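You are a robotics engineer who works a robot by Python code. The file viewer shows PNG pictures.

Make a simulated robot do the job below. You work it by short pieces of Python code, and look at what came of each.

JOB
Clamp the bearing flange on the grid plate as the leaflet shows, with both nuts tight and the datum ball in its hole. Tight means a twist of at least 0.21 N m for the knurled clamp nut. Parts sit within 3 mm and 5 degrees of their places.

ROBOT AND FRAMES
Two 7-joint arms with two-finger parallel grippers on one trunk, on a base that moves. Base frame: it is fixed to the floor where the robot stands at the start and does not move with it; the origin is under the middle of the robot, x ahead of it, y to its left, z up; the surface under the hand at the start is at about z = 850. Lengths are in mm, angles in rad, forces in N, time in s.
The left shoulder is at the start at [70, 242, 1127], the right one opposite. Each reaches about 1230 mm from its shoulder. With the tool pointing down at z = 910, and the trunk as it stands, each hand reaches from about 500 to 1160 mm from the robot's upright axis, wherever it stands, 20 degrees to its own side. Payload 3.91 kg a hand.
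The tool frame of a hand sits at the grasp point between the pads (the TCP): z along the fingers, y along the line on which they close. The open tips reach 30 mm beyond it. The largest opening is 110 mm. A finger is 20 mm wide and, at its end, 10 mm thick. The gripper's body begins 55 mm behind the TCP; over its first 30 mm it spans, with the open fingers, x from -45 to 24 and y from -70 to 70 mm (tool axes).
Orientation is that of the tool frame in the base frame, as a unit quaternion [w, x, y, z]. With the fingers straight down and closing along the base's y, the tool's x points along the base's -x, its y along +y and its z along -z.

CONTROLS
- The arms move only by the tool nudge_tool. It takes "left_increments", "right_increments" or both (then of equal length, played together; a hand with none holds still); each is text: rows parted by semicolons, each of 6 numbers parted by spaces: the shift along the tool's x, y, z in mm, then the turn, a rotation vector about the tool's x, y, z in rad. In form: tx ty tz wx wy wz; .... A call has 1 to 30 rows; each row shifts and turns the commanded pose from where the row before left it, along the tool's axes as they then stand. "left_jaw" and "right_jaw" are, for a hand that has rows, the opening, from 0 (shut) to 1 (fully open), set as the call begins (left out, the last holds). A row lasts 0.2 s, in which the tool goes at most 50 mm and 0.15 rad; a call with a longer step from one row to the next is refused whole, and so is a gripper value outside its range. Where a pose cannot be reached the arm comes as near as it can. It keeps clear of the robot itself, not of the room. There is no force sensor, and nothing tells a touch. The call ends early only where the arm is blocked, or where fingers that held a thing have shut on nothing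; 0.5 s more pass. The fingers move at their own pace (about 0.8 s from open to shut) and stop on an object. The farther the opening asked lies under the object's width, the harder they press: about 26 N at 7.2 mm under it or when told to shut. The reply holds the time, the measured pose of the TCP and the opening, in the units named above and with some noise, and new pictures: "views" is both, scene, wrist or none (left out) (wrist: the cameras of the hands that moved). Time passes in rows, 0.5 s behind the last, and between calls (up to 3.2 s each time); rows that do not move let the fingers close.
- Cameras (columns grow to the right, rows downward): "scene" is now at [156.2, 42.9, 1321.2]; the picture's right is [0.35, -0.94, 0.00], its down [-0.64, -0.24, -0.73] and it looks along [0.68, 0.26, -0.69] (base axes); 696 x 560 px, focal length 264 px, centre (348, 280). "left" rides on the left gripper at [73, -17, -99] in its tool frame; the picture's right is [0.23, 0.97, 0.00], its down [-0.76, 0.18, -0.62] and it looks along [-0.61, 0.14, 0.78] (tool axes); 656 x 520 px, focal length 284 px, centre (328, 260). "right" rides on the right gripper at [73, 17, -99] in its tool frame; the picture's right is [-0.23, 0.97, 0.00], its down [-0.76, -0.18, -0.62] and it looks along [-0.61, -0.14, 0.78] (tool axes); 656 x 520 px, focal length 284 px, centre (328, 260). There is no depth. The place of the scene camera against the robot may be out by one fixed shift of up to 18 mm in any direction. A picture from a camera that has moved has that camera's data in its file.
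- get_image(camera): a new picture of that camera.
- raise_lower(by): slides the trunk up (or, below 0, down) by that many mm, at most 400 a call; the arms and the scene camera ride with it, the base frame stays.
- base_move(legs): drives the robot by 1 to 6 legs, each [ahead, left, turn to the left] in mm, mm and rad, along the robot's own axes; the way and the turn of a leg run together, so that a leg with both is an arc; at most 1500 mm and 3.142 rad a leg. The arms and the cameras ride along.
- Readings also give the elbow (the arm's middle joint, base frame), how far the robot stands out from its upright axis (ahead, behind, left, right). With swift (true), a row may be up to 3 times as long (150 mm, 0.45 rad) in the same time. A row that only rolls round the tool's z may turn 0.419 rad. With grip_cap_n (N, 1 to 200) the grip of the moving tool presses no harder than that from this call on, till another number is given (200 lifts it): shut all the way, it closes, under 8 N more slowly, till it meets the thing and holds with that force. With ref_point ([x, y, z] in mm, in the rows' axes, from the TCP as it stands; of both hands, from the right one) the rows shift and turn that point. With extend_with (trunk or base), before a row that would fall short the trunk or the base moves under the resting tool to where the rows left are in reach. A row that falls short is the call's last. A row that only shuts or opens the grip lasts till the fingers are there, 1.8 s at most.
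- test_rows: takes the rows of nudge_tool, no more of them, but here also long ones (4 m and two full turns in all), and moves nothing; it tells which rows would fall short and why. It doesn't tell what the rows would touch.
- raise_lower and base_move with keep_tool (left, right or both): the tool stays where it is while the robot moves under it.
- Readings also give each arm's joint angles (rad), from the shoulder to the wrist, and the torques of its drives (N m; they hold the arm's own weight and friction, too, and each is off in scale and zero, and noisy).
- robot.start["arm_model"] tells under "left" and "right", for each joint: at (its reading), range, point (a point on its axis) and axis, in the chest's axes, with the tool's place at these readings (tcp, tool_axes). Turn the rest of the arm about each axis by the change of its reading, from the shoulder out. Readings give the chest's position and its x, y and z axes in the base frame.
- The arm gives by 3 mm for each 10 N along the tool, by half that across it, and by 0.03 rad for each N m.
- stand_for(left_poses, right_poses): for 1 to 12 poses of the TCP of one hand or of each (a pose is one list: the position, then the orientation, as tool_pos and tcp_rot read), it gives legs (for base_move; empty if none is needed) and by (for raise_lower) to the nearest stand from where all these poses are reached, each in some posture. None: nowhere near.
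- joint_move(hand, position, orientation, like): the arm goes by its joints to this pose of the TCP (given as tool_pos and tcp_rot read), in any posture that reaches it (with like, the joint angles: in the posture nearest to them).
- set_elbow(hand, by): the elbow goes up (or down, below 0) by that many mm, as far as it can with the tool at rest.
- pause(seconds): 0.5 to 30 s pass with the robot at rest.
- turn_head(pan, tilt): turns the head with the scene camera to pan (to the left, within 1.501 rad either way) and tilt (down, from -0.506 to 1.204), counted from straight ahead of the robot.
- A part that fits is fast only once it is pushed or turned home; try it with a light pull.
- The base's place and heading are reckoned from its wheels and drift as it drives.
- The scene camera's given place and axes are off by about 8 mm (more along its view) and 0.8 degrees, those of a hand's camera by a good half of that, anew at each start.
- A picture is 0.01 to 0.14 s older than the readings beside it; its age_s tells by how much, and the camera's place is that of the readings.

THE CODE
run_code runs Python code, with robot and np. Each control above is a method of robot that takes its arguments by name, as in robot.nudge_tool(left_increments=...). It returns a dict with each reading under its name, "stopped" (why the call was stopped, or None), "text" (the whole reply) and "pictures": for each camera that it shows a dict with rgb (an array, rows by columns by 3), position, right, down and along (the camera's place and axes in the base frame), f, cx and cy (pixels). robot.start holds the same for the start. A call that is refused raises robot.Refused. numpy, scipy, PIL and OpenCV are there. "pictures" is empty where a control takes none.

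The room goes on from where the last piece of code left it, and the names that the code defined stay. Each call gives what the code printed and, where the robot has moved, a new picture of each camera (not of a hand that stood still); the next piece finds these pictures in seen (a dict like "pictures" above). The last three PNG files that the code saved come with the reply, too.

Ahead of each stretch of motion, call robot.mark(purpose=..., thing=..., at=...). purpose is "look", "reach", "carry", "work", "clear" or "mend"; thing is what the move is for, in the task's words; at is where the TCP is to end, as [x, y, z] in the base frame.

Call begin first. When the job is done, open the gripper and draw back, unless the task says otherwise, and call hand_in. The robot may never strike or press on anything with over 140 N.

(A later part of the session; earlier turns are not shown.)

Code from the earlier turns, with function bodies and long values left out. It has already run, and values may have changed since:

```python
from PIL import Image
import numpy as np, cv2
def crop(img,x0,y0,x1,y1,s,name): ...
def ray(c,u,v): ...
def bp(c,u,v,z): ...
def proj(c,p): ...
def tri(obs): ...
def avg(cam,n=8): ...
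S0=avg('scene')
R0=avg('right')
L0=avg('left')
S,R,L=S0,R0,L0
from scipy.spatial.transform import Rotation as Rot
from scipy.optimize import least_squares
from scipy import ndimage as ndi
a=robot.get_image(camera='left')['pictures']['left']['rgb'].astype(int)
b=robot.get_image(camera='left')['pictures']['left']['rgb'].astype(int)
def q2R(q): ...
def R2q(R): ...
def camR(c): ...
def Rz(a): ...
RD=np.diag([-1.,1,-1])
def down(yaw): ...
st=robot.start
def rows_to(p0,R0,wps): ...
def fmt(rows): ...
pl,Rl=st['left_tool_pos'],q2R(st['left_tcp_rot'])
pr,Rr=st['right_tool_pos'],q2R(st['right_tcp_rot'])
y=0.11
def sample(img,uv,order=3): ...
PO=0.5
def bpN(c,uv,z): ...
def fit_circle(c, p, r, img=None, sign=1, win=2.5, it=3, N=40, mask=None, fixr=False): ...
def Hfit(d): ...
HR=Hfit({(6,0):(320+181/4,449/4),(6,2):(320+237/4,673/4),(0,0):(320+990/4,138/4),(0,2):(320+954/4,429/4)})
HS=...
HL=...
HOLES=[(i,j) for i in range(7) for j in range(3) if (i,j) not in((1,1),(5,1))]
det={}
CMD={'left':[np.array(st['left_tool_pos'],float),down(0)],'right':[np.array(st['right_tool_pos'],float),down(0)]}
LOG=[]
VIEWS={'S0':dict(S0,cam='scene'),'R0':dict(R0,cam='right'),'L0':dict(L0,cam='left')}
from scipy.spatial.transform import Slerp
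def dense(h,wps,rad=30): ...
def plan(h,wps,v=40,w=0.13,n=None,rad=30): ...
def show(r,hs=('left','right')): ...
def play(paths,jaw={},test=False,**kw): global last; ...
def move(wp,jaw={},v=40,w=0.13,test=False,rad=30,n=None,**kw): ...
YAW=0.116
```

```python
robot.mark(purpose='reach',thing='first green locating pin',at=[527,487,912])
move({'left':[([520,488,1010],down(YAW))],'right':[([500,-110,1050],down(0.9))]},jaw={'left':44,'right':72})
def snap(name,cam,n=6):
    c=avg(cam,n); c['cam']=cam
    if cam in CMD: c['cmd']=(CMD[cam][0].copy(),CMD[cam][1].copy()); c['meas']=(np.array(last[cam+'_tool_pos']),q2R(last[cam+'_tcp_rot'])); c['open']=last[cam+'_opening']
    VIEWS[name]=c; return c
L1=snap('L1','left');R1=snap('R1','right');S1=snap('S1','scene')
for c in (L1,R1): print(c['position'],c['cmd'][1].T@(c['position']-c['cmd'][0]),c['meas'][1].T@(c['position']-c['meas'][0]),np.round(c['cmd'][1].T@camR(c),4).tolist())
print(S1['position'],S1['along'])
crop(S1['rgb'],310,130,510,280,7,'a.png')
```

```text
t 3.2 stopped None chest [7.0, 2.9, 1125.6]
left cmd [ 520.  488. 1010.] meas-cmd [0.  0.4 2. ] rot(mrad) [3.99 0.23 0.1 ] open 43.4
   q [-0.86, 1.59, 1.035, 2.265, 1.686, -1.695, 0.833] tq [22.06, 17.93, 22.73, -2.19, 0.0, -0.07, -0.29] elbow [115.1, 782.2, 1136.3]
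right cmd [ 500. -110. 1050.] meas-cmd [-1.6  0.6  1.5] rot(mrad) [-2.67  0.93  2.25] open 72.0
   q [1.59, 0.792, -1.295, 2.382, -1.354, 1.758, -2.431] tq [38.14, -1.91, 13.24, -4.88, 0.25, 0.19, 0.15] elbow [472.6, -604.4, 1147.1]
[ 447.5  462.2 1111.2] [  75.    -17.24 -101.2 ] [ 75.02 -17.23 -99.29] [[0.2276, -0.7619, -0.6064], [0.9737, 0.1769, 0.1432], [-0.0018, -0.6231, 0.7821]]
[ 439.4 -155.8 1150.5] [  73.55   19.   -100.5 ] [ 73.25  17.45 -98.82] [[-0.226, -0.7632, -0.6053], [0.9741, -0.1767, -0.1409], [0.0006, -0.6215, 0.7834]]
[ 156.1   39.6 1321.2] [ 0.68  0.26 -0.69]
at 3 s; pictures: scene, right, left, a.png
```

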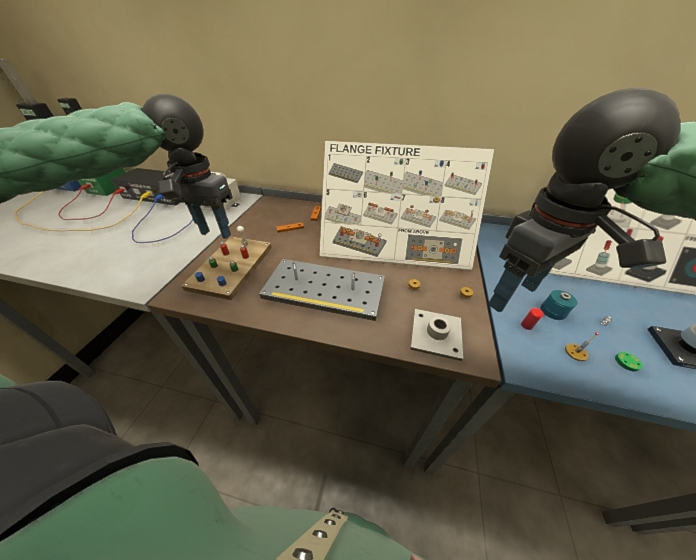

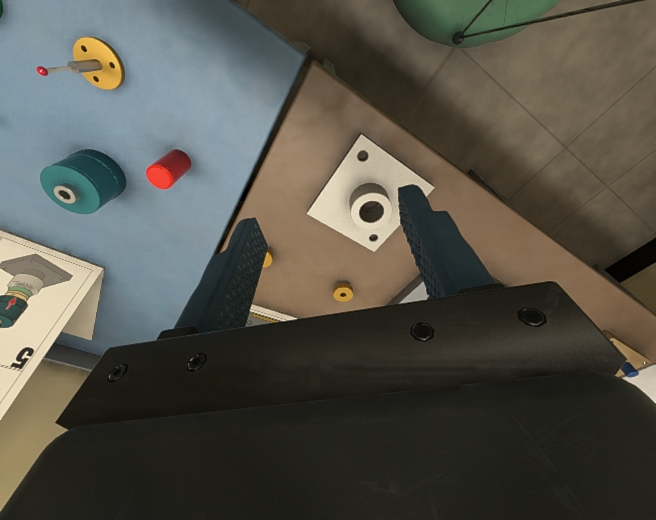

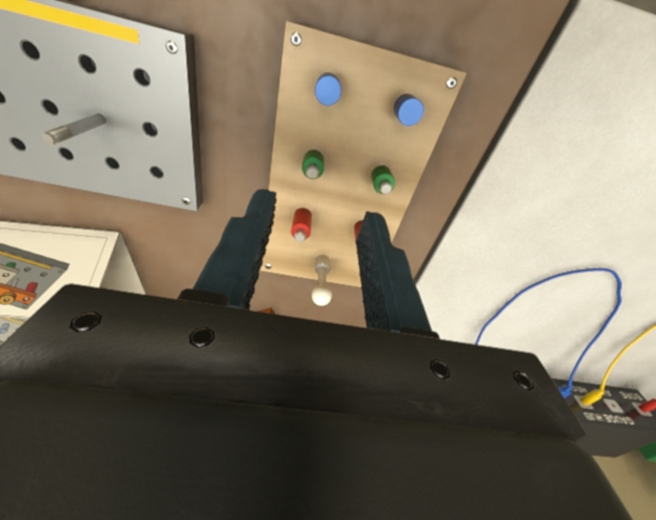

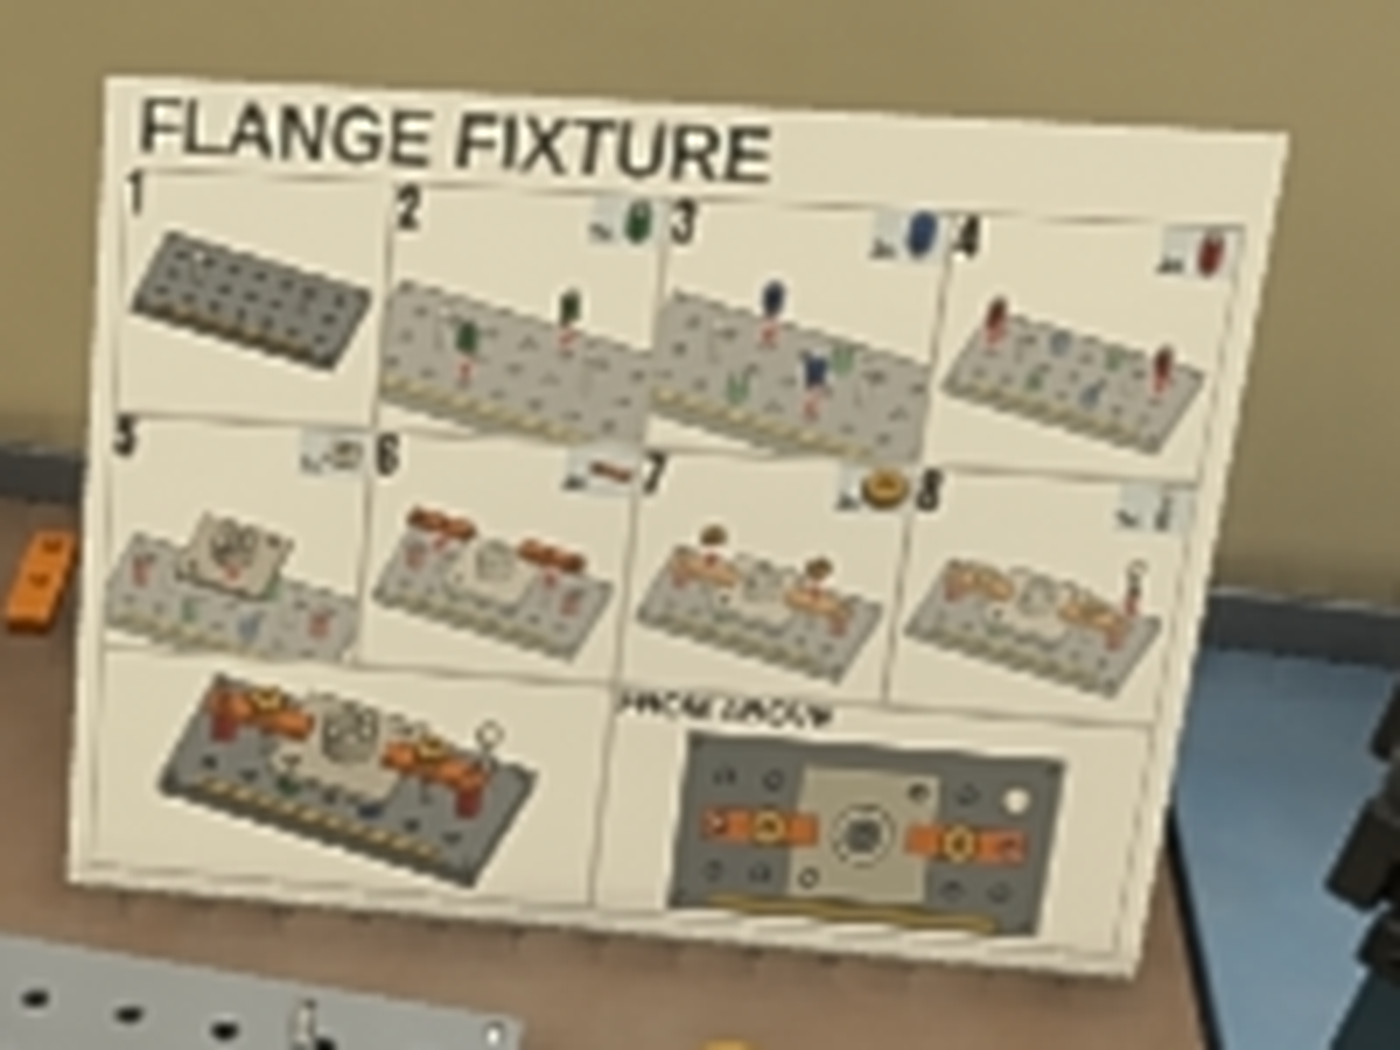

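```python
crop(L1['rgb'],240,10,480,320,4,'a.png')
crop(L1['rgb'],0,0,240,340,4,'b.png')
crop(R1['rgb'],200,110,480,330,5,'c.png')
```

```text
at 3 s; pictures: a.png, b.png, c.png
```

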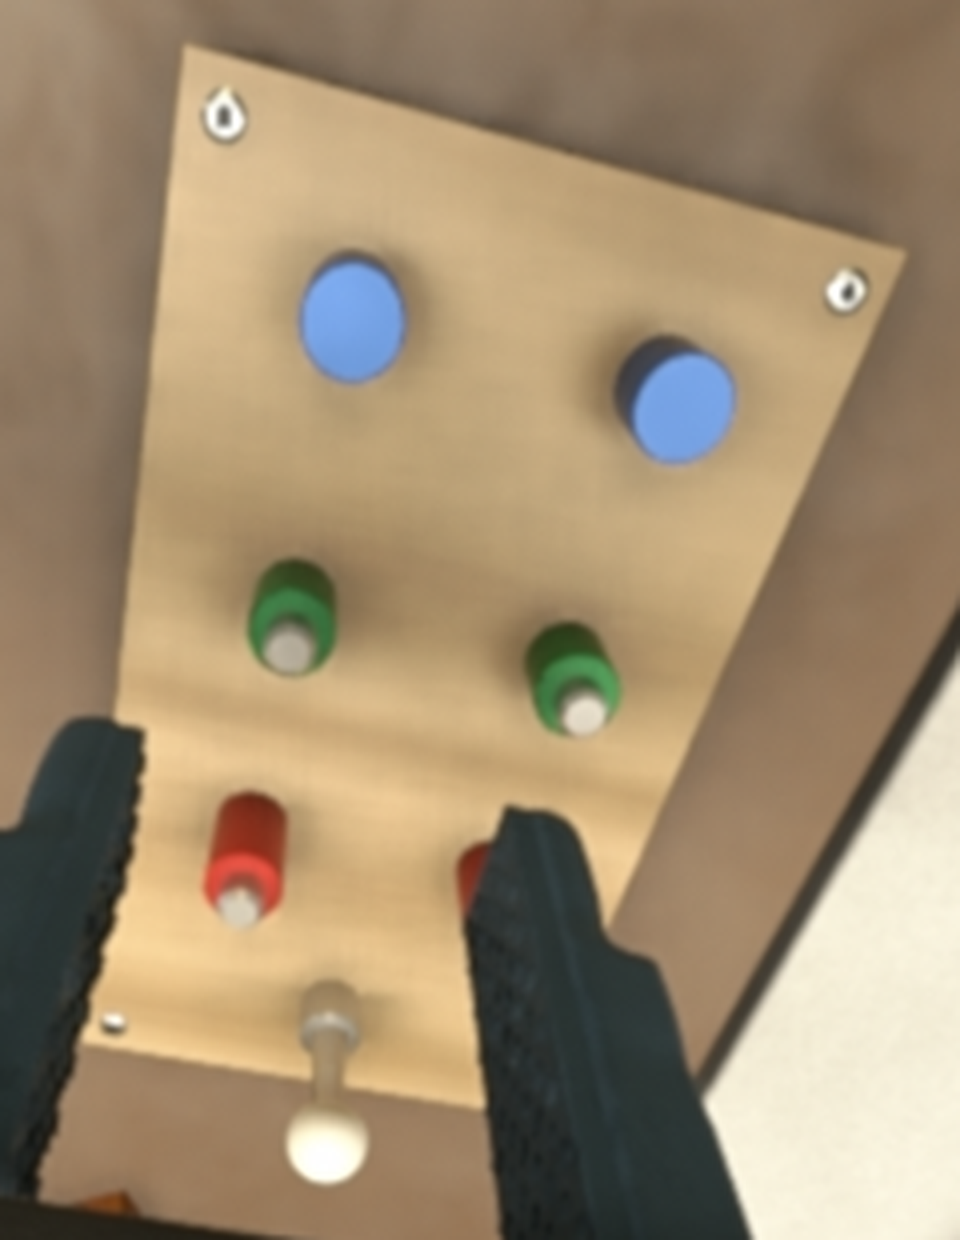

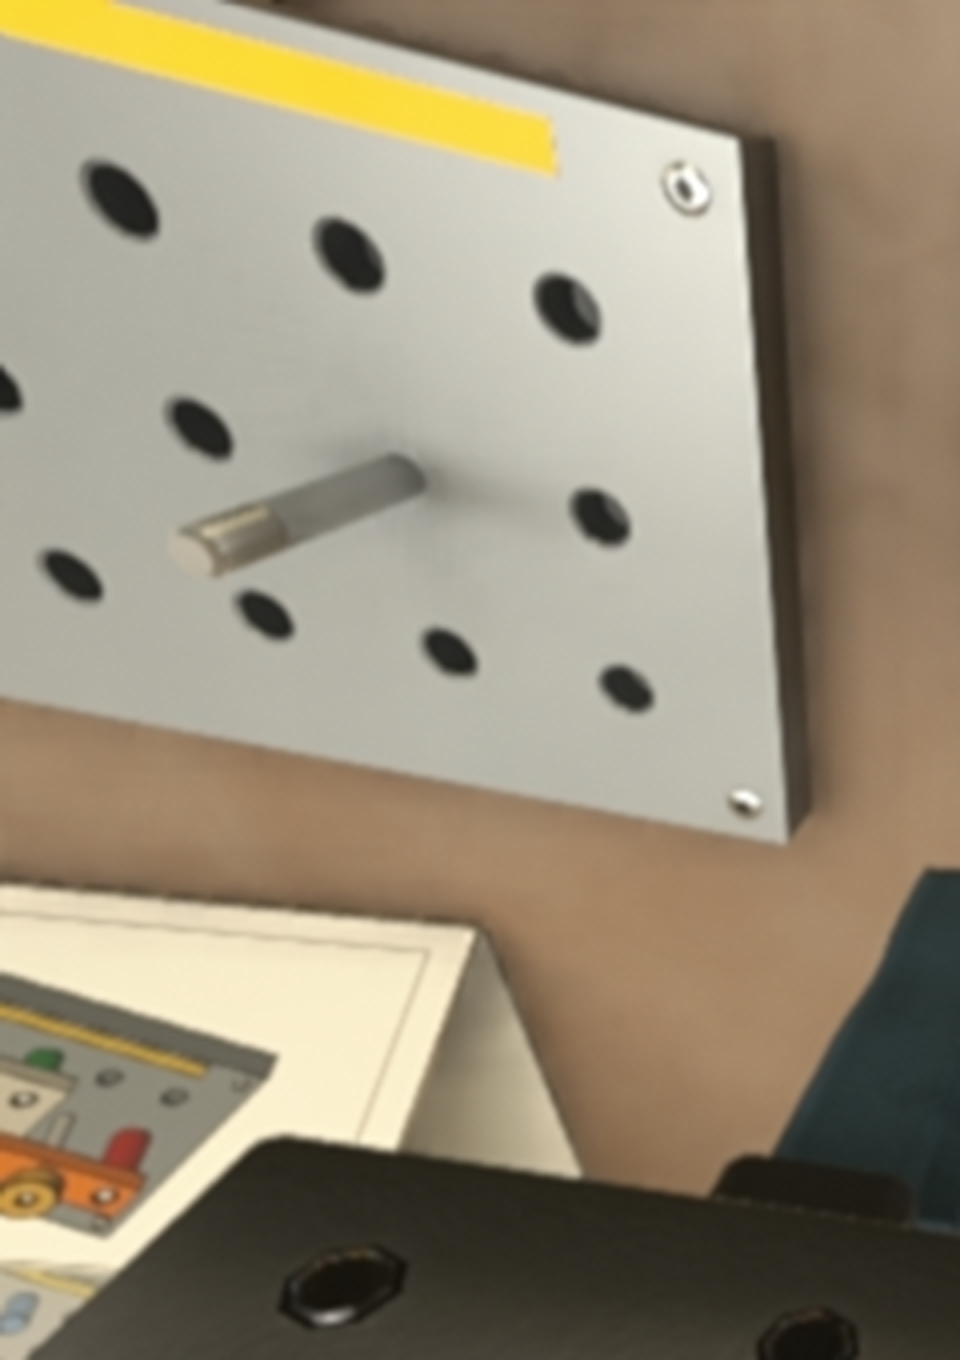

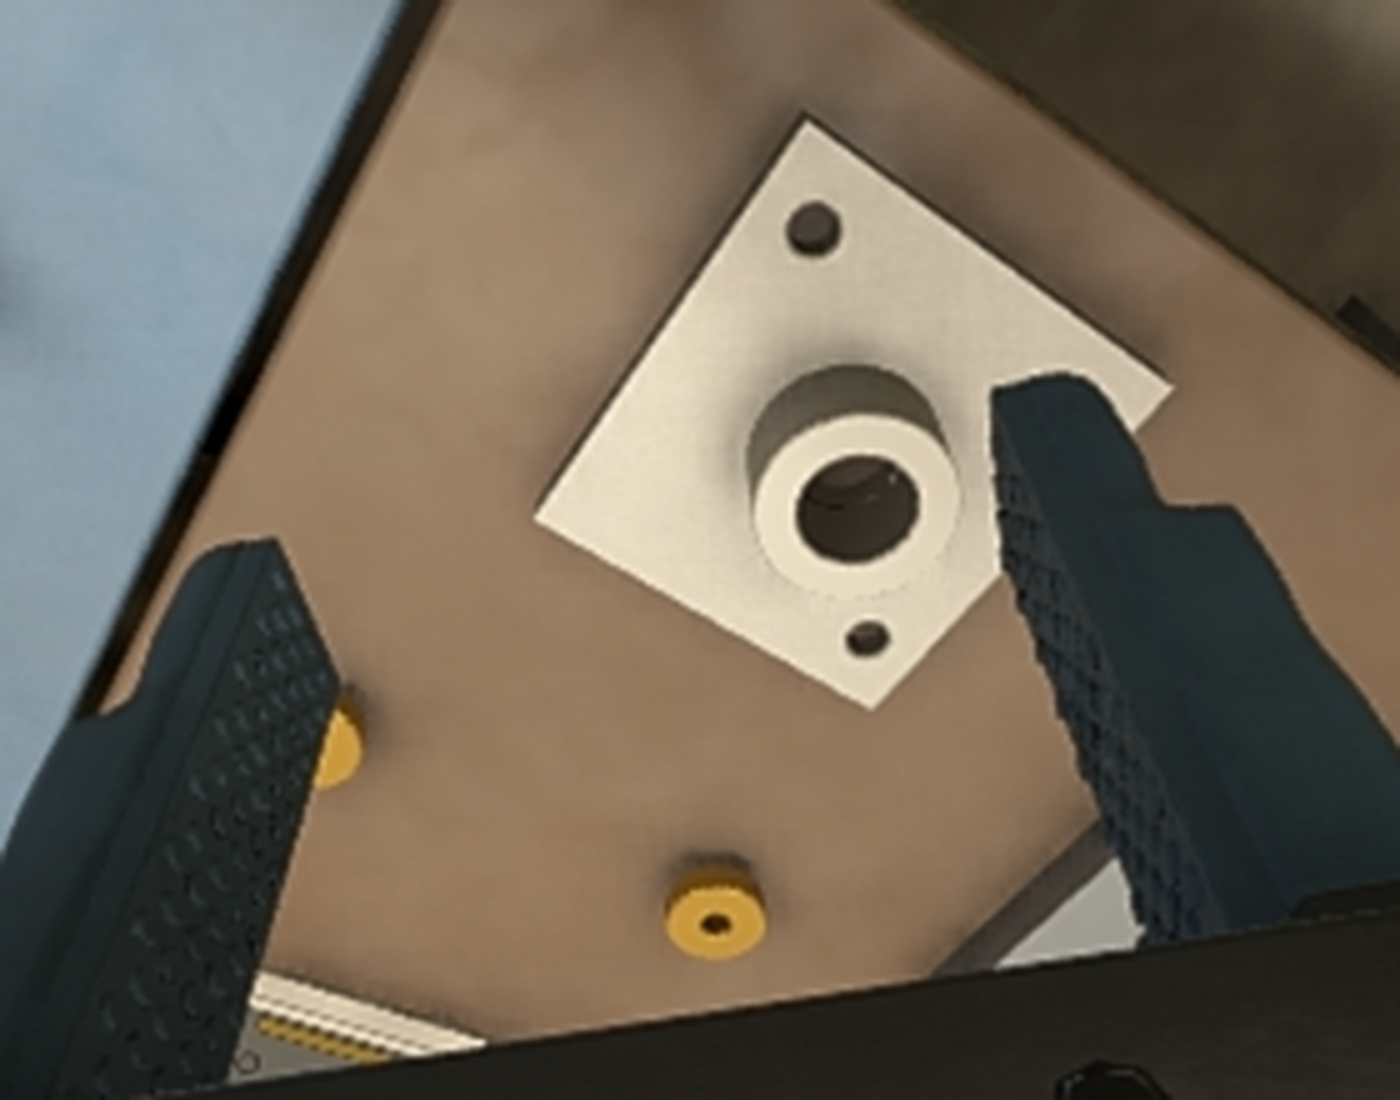

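```python
from PIL import ImageDraw
def tile(items,name,half=20,s=10,cols=4,gain=1):
    W=2*half*s; rows=(len(items)+cols-1)//cols; out=Image.new('RGB',(W*cols,W*rows))
    for k,(c,u,v,*rest) in enumerate(items):
        x0,y0=int(round(u))-half,int(round(v))-half
        src=c['rgb'] if gain==1 else (255*(c['rgb']/255.)**(1/gain)).astype(np.uint8)
        im=Image.fromarray(src).crop((x0,y0,x0+2*half,y0+2*half)).resize((W,W),Image.BICUBIC); d=ImageDraw.Draw(im)
        for x in range(x0,x0+2*half):
            if x%5==0: d.line([( (x-x0)*s,0),((x-x0)*s,6)],fill='red'); d.text(((x-x0)*s+2,6),str(x),fill='red')
        for y in range(y0,y0+2*half):
            if y%5==0: d.line([(0,(y-y0)*s),(6,(y-y0)*s)],fill='red'); d.text((8,(y-y0)*s-4),str(y),fill='red')
        for q in (rest[0] if rest else [(u,v)]):
            X,Y=(q[0]-x0)*s,(q[1]-y0)*s; d.ellipse([X-1.5,Y-1.5,X+1.5,Y+1.5],fill='magenta')
        out.paste(im,((k%cols)*W,(k//cols)*W))
    out.save(name)
def mount(sg):
    al=np.array([-0.6075,0.1415*sg,0.7817]); al/=np.linalg.norm(al); ri=np.cross(al,[0,0,1.]); ri/=np.linalg.norm(ri); dn=np.cross(al,ri)
    return np.array([73,-17*sg,-99.]),np.stack([ri,dn,al],1)
MNT={'left':mount(1),'right':mount(-1)}; print(MNT)
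def mkcam(p,Rm,c): return dict(c,position=np.array(p),right=Rm[:,0],down=Rm[:,1],along=Rm[:,2])
its=[]
for c,h,o in ((L0,'left',110),(L1,'left',44),(R0,'right',110),(R1,'right',72)):
    ct=mkcam(*MNT[h],c)
    for sg in(-1,1):
        uv=proj(ct,np.array([[10,sg*o/2,30],[-10,sg*o/2,30],[10,sg*(o/2+10),30]])); print(h,o,uv.ravel()); its.append((c,*uv[:2].mean(0),uv))
tile(its,'a.png',half=25,s=8,gain=1.8)
```

```text
{'left': (array([ 73., -17., -99.]), array([[ 0.23, -0.76, -0.61],
       [ 0.97,  0.18,  0.14],
       [-0.  , -0.62,  0.78]])), 'right': (array([ 73.,  17., -99.]), array([[-0.23, -0.76, -0.61],
       [ 0.97, -0.18, -0.14],
       [ 0.  , -0.62,  0.78]]))}
left 110 [218.86 176.52 219.1  213.17 196.75 171.82]
left 110 [434.4  222.39 418.39 252.06 451.78 226.1 ]
left 44 [288.61 191.37 283.21 225.68 267.98 186.98]
left 44 [374.61 209.67 362.76 241.2  393.13 213.61]
right 110 [221.6  222.39 237.61 252.06 204.22 226.1 ]
right 110 [437.14 176.52 436.9  213.17 459.25 171.82]
right 72 [255.56 215.17 269.24 245.88 237.54 219.  ]
right 72 [396.4  185.19 399.49 220.47 417.64 180.67]
at 3 s; pictures: a.png
```

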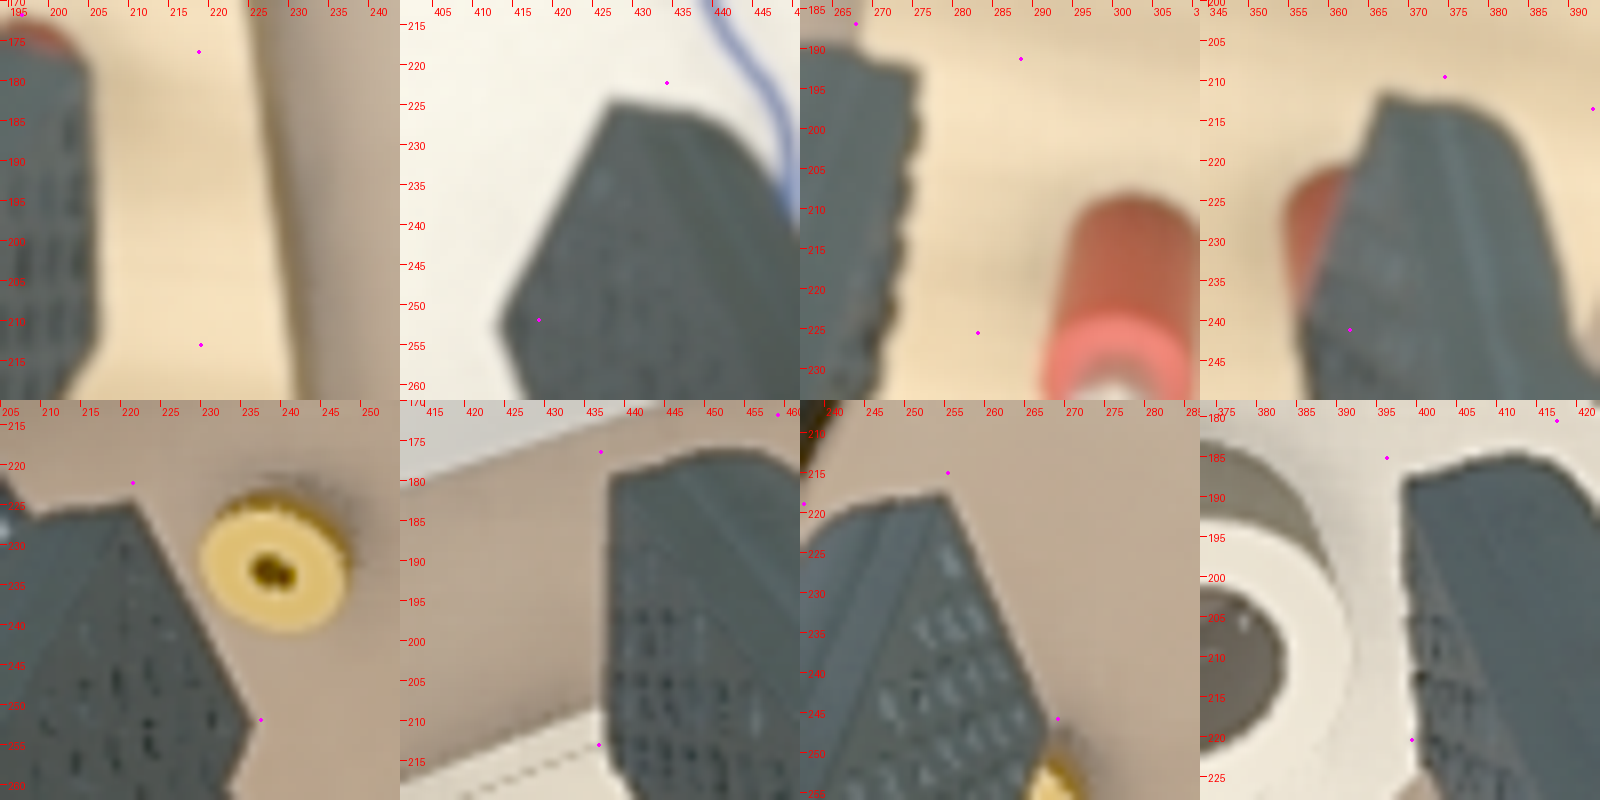

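```python
TIPS={'left':[(110,-1,1,205.5,178.3),(110,-1,-1,206.6,213.1),(110,1,1,427.1,224.1),(110,1,-1,412.9,252.6),(44,-1,1,276.2,192.3),(44,1,1,366.4,211.3),(44,1,-1,356.1,241.3)],
'right':[(110,-1,1,221.8,224.6),(110,-1,-1,236.9,252.3),(110,1,1,438.1,179.5),(110,1,-1,437.9,213.8),(72,-1,1,255.3,217.5),(72,-1,-1,268.3,247),(72,1,1,398.1,188.1)]}
OBS={k:{} for k in VIEWS}
def addo(v,x0,y0,s,**k):
    for n,(X,Y) in k.items(): OBS.setdefault(v,{})[n]=np.array([x0+X/s,y0+Y/s])
OBS['R0'].update(det['R']);OBS['S0'].update(det['S']);OBS['L0'].update(det['L'])
addo('L1',240,10,4,tFR=(184,42),tFL=(907,252),tsFR=(224,115),tsFL=(847,290),tsBR=(114,1023),bA=(353,322),bB=(683,407),gA=(289,650),gB=(584,713),rA=(238,907),ball=(327,1143))
addo('L1',0,0,4,pFL=(739,137),pBL=(787,844),psFL=(686,188),psBL=(745,802),st1=(194,554),leafL=(476,928))
for h,(X,Y) in {(0,0):(567,308),(1,0):(349,255),(2,0):(120,199),(0,1):(600,517),(2,1):(199,428),(0,2):(626,688),(1,2):(449,651),(2,2):(264,614),(3,2):(71,574)}.items():
    f=fit_circle(L1,bp(L1,X/4,Y/4,870),5,win=2); OBS['L1'][h]=f['uv']
addo('L0',0,20,4,tFR=(313,60),tFL=(839,126),tBL=(927,842),tsFR=(355,102),tsFL=(810,160),tsBL=(903,821),bA=(453,225),bB=(693,254),gA=(507,460),gB=(726,485),rA=(549,658),pFL=(88,130),pBL=(312,632),psFL=(67,168),psBL=(273,601),leafL=(157,732))
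addo('R0',320,0,4,pFR=(46,375),pBR=(173,786),pBL=(1057,499),psFR=(85,397),psBR=(189,755),psBL=(1028,481),st1=(948,373),st2=(363,579),leafL=(727,733))
addo('R0',160,55,6,fFR=(79,271),fFL=(528,77),fBL=(753,607),fBR=(362,747),fh1=(187,328),fh2=(663,560),fbore=(401,482),n1=(910,920),n2=(475,1071))
addo('R1',200,110,5,fFR=(807,120),fFL=(1175,388),fBL=(872,710),fBR=(535,518),fh1=(814,228),fh2=(867,638),fbore=(858,508),n1=(715,923))
addo('S0',175,195,8,tFL=(55,722),tFR=(442,806),tBR=(772,378),tsFL=(93,714),tsFR=(428,777),tsBR=(740,391),tsBL=(457,345),bA=(371,668),bB=(194,637),gA=(462,533),gB=(291,502),rA=(545,405),ball=(526,268),pFL=(682,790),pBL=(868,513),psFL=(719,774),psBL=(880,529),st1=(958,546))
addo('S0',170,190,4,pFR=(829,505),pBR=(862,346),psFR=(815,491),psBR=(846,352),st2=(737,333),n1=(982,373),n2=(1191,406),fh2=(1007,502),fh1=(1145,641),fbore=(1085,537),fBL=(986,477),fFL=(967,631),fFR=(1177,675))
def toolpose(c):
    p,M=MNT[c['cam']]; Rt=camR(c)@M.T; return c['position']-Rt@p,Rt
def rv(x): return Rot.from_rotvec(x).as_matrix()
SOL={}
def hole(i,j,z=0,pl=None):
    pl=SOL['plate'] if pl is None else pl
    return pl[:3]+Rz(pl[3])@np.array([(j-1)*pl[4],(3-i)*pl[4],z])
def BA(sp=0.5,sr=0.002,verbose=True):
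    vs=[v for v in OBS if len(OBS[v])>0]
    cnt={}
    for v in vs:
        for n in OBS[v]:
            if isinstance(n,str): cnt.setdefault(n,[]).append(v)
    pts=[n for n in cnt if len(cnt[n])>1]
    X={'plate':np.array([563,250,870,0.116,36.]),'tip':np.array([9.5,30.,0]),'m_left':np.zeros(6),'m_right':np.zeros(6),'m_scene':np.zeros(6)}
    for v in vs: X['v_'+v]=np.zeros(6)
    for n in pts: X['p_'+n]=tri([(VIEWS[v],*OBS[v][n]) for v in cnt[n]])[0]
    for k in X:
        if k in SOL: X[k]=SOL[k]
    ks=list(X); idx=np.cumsum([0]+[len(X[k]) for k in ks])
    un=lambda x:{k:x[idx[i]:idx[i+1]] for i,k in enumerate(ks)}
    names={v:[n for n in OBS[v] if not isinstance(n,str) or n in pts] for v in vs}
    UV={v:np.array([OBS[v][n] for n in names[v]]) for v in vs}
    def res(x,detail=False):
        Y=un(x); out=[];D={}; pl=Y['plate']; Rp=Rz(pl[3])
        for v in vs:
            c=cam(v,Y); P3=np.array([Y['p_'+n] if isinstance(n,str) else pl[:3]+Rp@[(n[1]-1)*pl[4],(3-n[0])*pl[4],0] for n in names[v]])
            e=proj(c,P3)-UV[v]; D[v]=e; out+= [e.ravel()/0.35, Y['v_'+v][:3]/sp, Y['v_'+v][3:]/sr]
        for h in('left','right'):
            ct=tcam(h,Y); T=np.array(TIPS[h]); e=proj(ct,np.stack([T[:,2]*Y['tip'][0],T[:,1]*(T[:,0]/2+Y['tip'][2]),0*T[:,0]+Y['tip'][1]],1))-T[:,3:]; D[h]=e
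            out+=[e.ravel()/0.5,Y['m_'+h][:3]/3,Y['m_'+h][3:]/0.006]
        out+=[Y['m_scene'][:3]/10,Y['m_scene'][3:]/0.01,(Y['tip']-[9.7,30,0])/[0.5,0.5,0.3]]
        return D if detail else np.concatenate(out)
    f=least_squares(res,np.concatenate([X[k] for k in ks]),loss='soft_l1',f_scale=2,x_scale='jac')
    SOL.update(un(f.x)); sd=un(np.sqrt(np.diag(np.linalg.pinv(f.jac.T@f.jac)))); D=res(f.x,True)
    if verbose:
        print('cost',f.cost,len(f.fun)-len(f.x))
        for k in ks:
            m=np.ones(len(X[k]))
            if k[:2] in('m_','v_'): m[3:]=1e3
            if k=='plate': m[3]=1e3
            if verbose is True or k in verbose or k[:2]=='m_' or k=='plate': print(k,SOL[k]*m,'+-',sd[k]*m)
        print({v:round(float(np.sqrt(np.mean(e**2))),2) for v,e in D.items()})
        for v in vs:
            for n,e in zip(names[v],D[v]):
                if np.abs(e).max()>1.2: print('  out',v,n,e)
def tcam(h,Y=None):
    Y=SOL if Y is None else Y; p,M=MNT[h]; m=Y['m_'+h]
    return mkcam(p+m[:3],rv(m[3:])@M,dict(f=284.5,cx=328.,cy=260.))
def tool(v,Y=None):
    Y=SOL if Y is None else Y; c=VIEWS[v]; d=Y.get('v_'+v,np.zeros(6))
    if 'tp' not in c: c['tp']=toolpose(c)
    p,Rt=c['tp']; return p+d[:3],rv(d[3:])@Rt
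def cam(v,Y=None):
    Y=SOL if Y is None else Y; c=VIEWS[v]; m=Y['m_'+c['cam']]
    if c['cam']=='scene':
        d=Y.get('v_'+v,np.zeros(6)); return mkcam(c['position']+m[:3]+d[:3],rv(d[3:])@camR(c)@rv(m[3:]),c)
    p,Rt=tool(v,Y); pm,M=MNT[c['cam']]
    return mkcam(p+Rt@(pm+m[:3]),Rt@rv(m[3:])@M,c)
BA(); 
```

```text
cost 35.88063119140435 205
plate [563.74 246.58 866.45 118.3   35.97] +- [0.68 0.44 1.   1.56 0.06]
tip [ 9.43 29.95  0.54] +- [0.09 0.49 0.2 ]
m_left [ 0.52  5.7   2.38  2.72 -1.9   5.87] +- [0.51 0.35 0.78 1.99 2.86 1.62]
m_right [-0.27  0.17 -0.64  2.3   9.39 -2.42] +- [0.55 0.41 0.77 2.25 3.13 1.66]
m_scene [-9.55 -5.71 -1.8   0.12 10.02 -2.21] +- [1.88 1.9  2.18 4.34 3.4  2.5 ]
v_S0 [-0.02 -0.01 -0.   -0.29 -0.11 -0.2 ] +- [0.5  0.5  0.5  1.97 1.97 1.97]
v_R0 [-0.35 -0.19 -0.07 -0.39  1.88 -0.04] +- [0.46 0.46 0.44 1.72 2.05 1.58]
v_L0 [-0.27  0.08 -0.01 -0.22  0.54 -0.08] +- [0.46 0.47 0.46 1.57 1.72 1.4 ]
v_L1 [ 0.45 -0.04 -0.09 -0.07 -1.07 -0.82] +- [0.43 0.42 0.42 1.58 1.78 1.37]
v_R1 [ 0.21  0.16  0.19  0.41 -0.73  0.64] +- [0.46 0.49 0.48 1.93 1.89 1.82]
p_tFL [435.22 568.4  866.68] +- [0.71 0.54 1.16]
p_tFR [450.34 439.49 865.86] +- [0.68 0.54 1.15]
p_tsFL [443.8  561.3  867.53] +- [0.71 0.54 1.14]
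p_tsFR [457.1  448.41 867.74] +- [0.68 0.53 1.14]
p_tsBR [659.43 472.43 866.27] +- [1.65 0.64 1.87]
p_tsBL [645.28 585.32 867.4 ] +- [1.24 0.7  1.58]
p_bA [475.77 477.81 886.2 ] +- [0.66 0.5  1.1 ]
p_bB [468.68 537.15 886.1 ] +- [0.67 0.5  1.1 ]
p_gA [530.6  484.17 894.46] +- [0.7  0.49 1.09]
p_gB [523.37 543.79 894.85] +- [0.71 0.5  1.09]
p_rA [585.05 490.26 904.1 ] +- [0.79 0.51 1.11]
p_ball [629.57 525.77 922.49] +- [1.82 0.85 1.91]
p_pFL [479.57 377.35 865.78] +- [0.69 0.59 1.2 ]
p_pBL [614.15 393.18 867.17] +- [0.81 0.51 1.09]
p_psFL [489.45 369.68 867.24] +- [0.69 0.58 1.17]
p_psBL [606.35 383.25 866.8 ] +- [0.79 0.5  1.08]
p_st1 [555.02 318.09 920.2 ] +- [0.64 0.45 0.95]
p_pFR [512.43  99.95 867.69] +- [0.77 0.6  1.82]
p_pBR [650.07 116.32 862.12] +- [1.66 0.69 2.65]
p_psFR [520.66 109.86 866.  ] +- [0.79 0.6  1.87]
p_psBR [638.36 123.67 864.56] +- [1.54 0.68 2.55]
p_st2 [572.77 175.55 918.9 ] +- [0.98 0.66 1.97]
p_n1 [650.89  39.05 863.89] +- [1.01 0.68 1.56]
p_n2 [668.52 -84.73 863.24] +- [1.65 1.26 2.38]
p_fh2 [556.72   7.94 858.63] +- [0.76 0.65 1.38]
p_fh1 [491.78 -70.31 859.21] +- [0.71 0.67 1.29]
p_fbore [524.21 -30.96 884.76] +- [0.68 0.63 1.23]
p_fBL [570.99  23.71 859.18] +- [0.8  0.67 1.43]
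p_fFL [467.73  13.99 858.83] +- [0.68 0.64 1.3 ]
p_fFR [477.51 -85.71 859.88] +- [0.71 0.68 1.29]
p_leafL [678.01 312.76 853.2 ] +- [0.94 0.57 1.21]
p_fBR [580.83 -75.5  859.24] +- [0.84 0.72 1.45]
{'S0': 0.17, 'R0': 0.1, 'L0': 0.17, 'L1': 0.16, 'R1': 0.13, 'left': 0.24, 'right': 0.22}
at 3 s; pictures: none, as the robot has not moved
```

```python
def err(v):
    p,Rt=tool(v); c=VIEWS[v]; return p-c['cmd'][0],Rot.from_matrix(Rt@c['cmd'][1].T).as_rotvec()
def rep(v):
    p,Rt=tool(v); e=err(v); print(v,'tool',p,'err',e[0],'rot mrad',1e3*e[1],'| vs given',SOL.get('v_'+v,np.zeros(6))*[1,1,1,1e3,1e3,1e3],'| vs meas',p-VIEWS[v]['meas'][0])
rep('L1');rep('R1')
YAW=0.118
e=err('L1')[0]
tg=np.array([530.6,484.2,900.5])-e*0.7
move({'left':[(tg+[0,0,45],down(YAW)),(tg,None)]},jaw={'left':32},v=25)
L2=snap('L2','left'); rep('L2')
crop(L2['rgb'],220,110,420,330,5,'a.png')
```

```text
L1 tool [ 518.34  487.69 1012.05] err [-1.66 -0.31  2.05] rot mrad [ 1.39  0.28 -0.02] | vs given [ 0.45 -0.04 -0.09 -0.07 -1.07 -0.82] | vs meas [-1.66 -0.71  0.05]
R1 tool [ 498.08 -109.19 1051.47] err [-1.92  0.81  1.47] rot mrad [-1.87  1.11  1.51] | vs given [ 0.21  0.16  0.19  0.41 -0.73  0.64] | vs meas [-0.32  0.21 -0.03]
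t 5.0 stopped None chest [9.0, 2.4, 1126.6]
left cmd [531.76 484.41 899.07] meas-cmd [ 1.34 -1.91  2.43] rot(mrad) [ 3.88  2.23 -1.9 ] open 31.7
   q [-0.855, 1.623, 0.77, 2.253, 1.538, -1.482, 0.838] tq [22.79, 18.24, 22.07, -0.26, -0.04, -0.06, -0.23] elbow [126.0, 779.4, 1140.1]
L2 tool [533.3  483.49 901.72] err [ 1.53 -0.92  2.65] rot mrad [ 3.11  2.3  -1.29] | vs given [0. 0. 0. 0. 0. 0.] | vs meas [0.2  0.99 0.22]
at 5 s; pictures: scene, left, a.png
```

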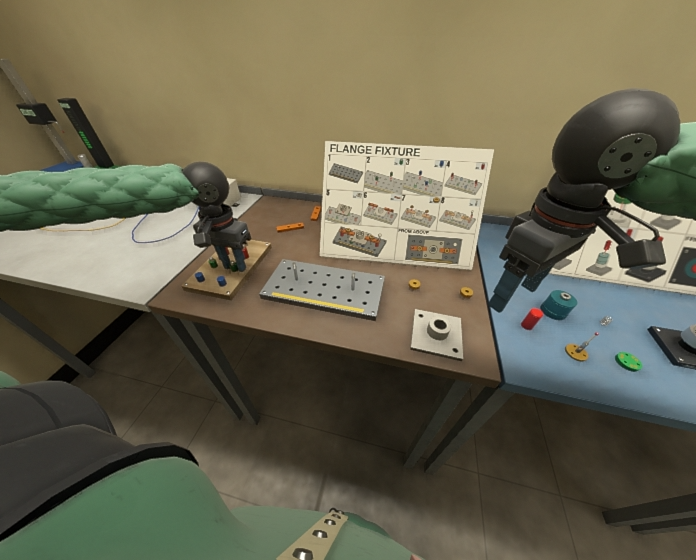

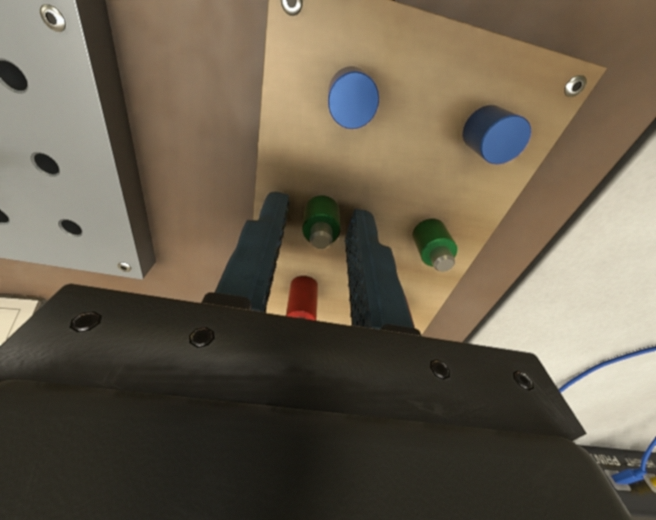

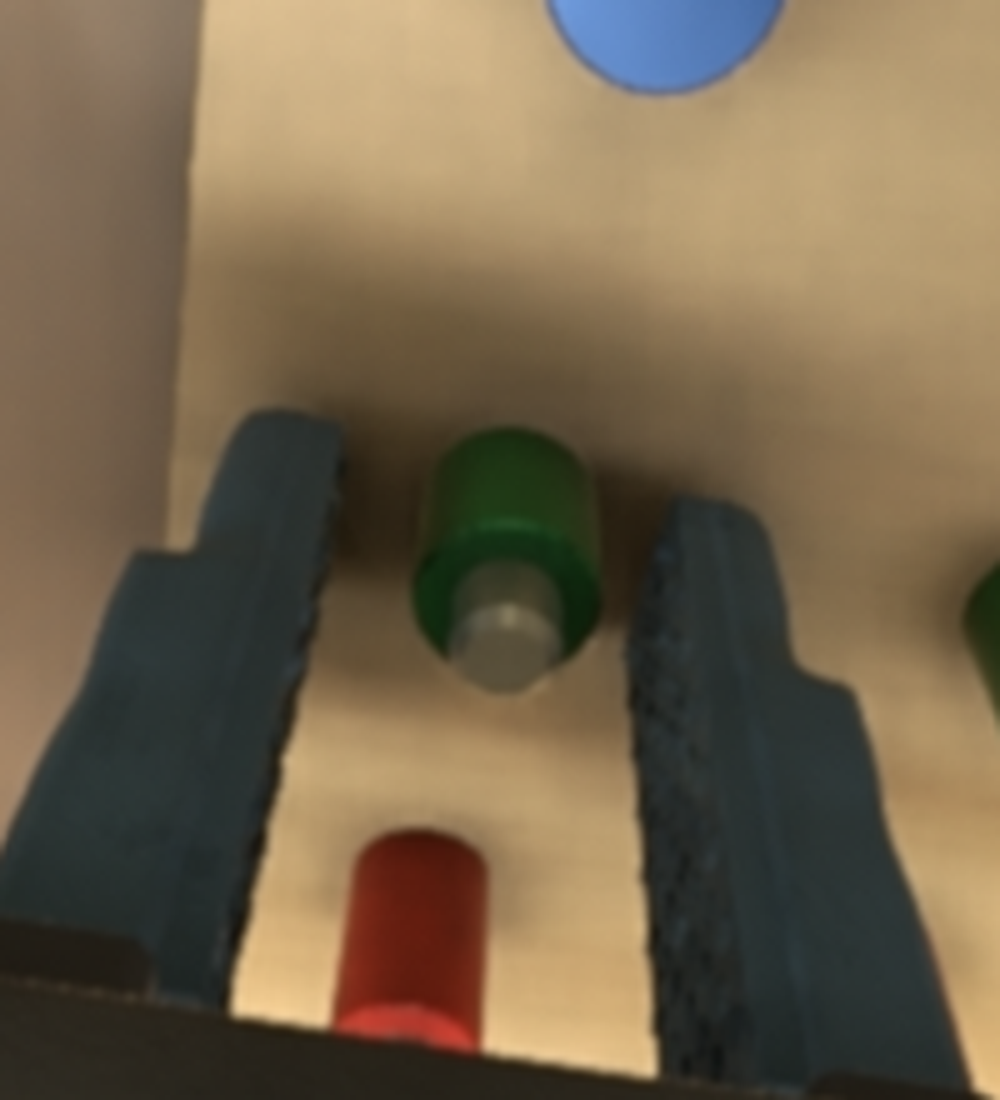

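```python
def P_(n): return SOL['p_'+n] if isinstance(n,str) else hole(*n)
c=cam('L2')
ns=['tFL','tsFL','tsFR','bA','bB','gA','gB','psFL','psBL','pBL',(0,0),(0,1),(0,2)]
uv=[proj(c,P_(n)) for n in ns]; print(dict(zip(ns,uv)))
tile([(L2,*u) for u in uv[:3]+uv[5:]],'a.png',half=20,s=10,gain=1.3)
```

```text
{'tFL': array([608.76,  65.97]), 'tsFL': array([577.26,  83.68]), 'tsFR': array([290.63,  -2.78]), 'bA': array([353.5,  99. ]), 'bB': array([506.28, 138.34]), 'gA': array([320.3 , 240.23]), 'gB': array([445.32, 263.51]), 'psFL': array([48.11, 13.95]), 'psBL': array([122.22, 265.94]), 'pBL': array([140.43, 279.44]), (0, 0): array([ 6.46, 73.85]), (0, 1): array([ 42.54, 163.32]), (0, 2): array([ 68.41, 227.47])}
at 5 s; pictures: a.png
```

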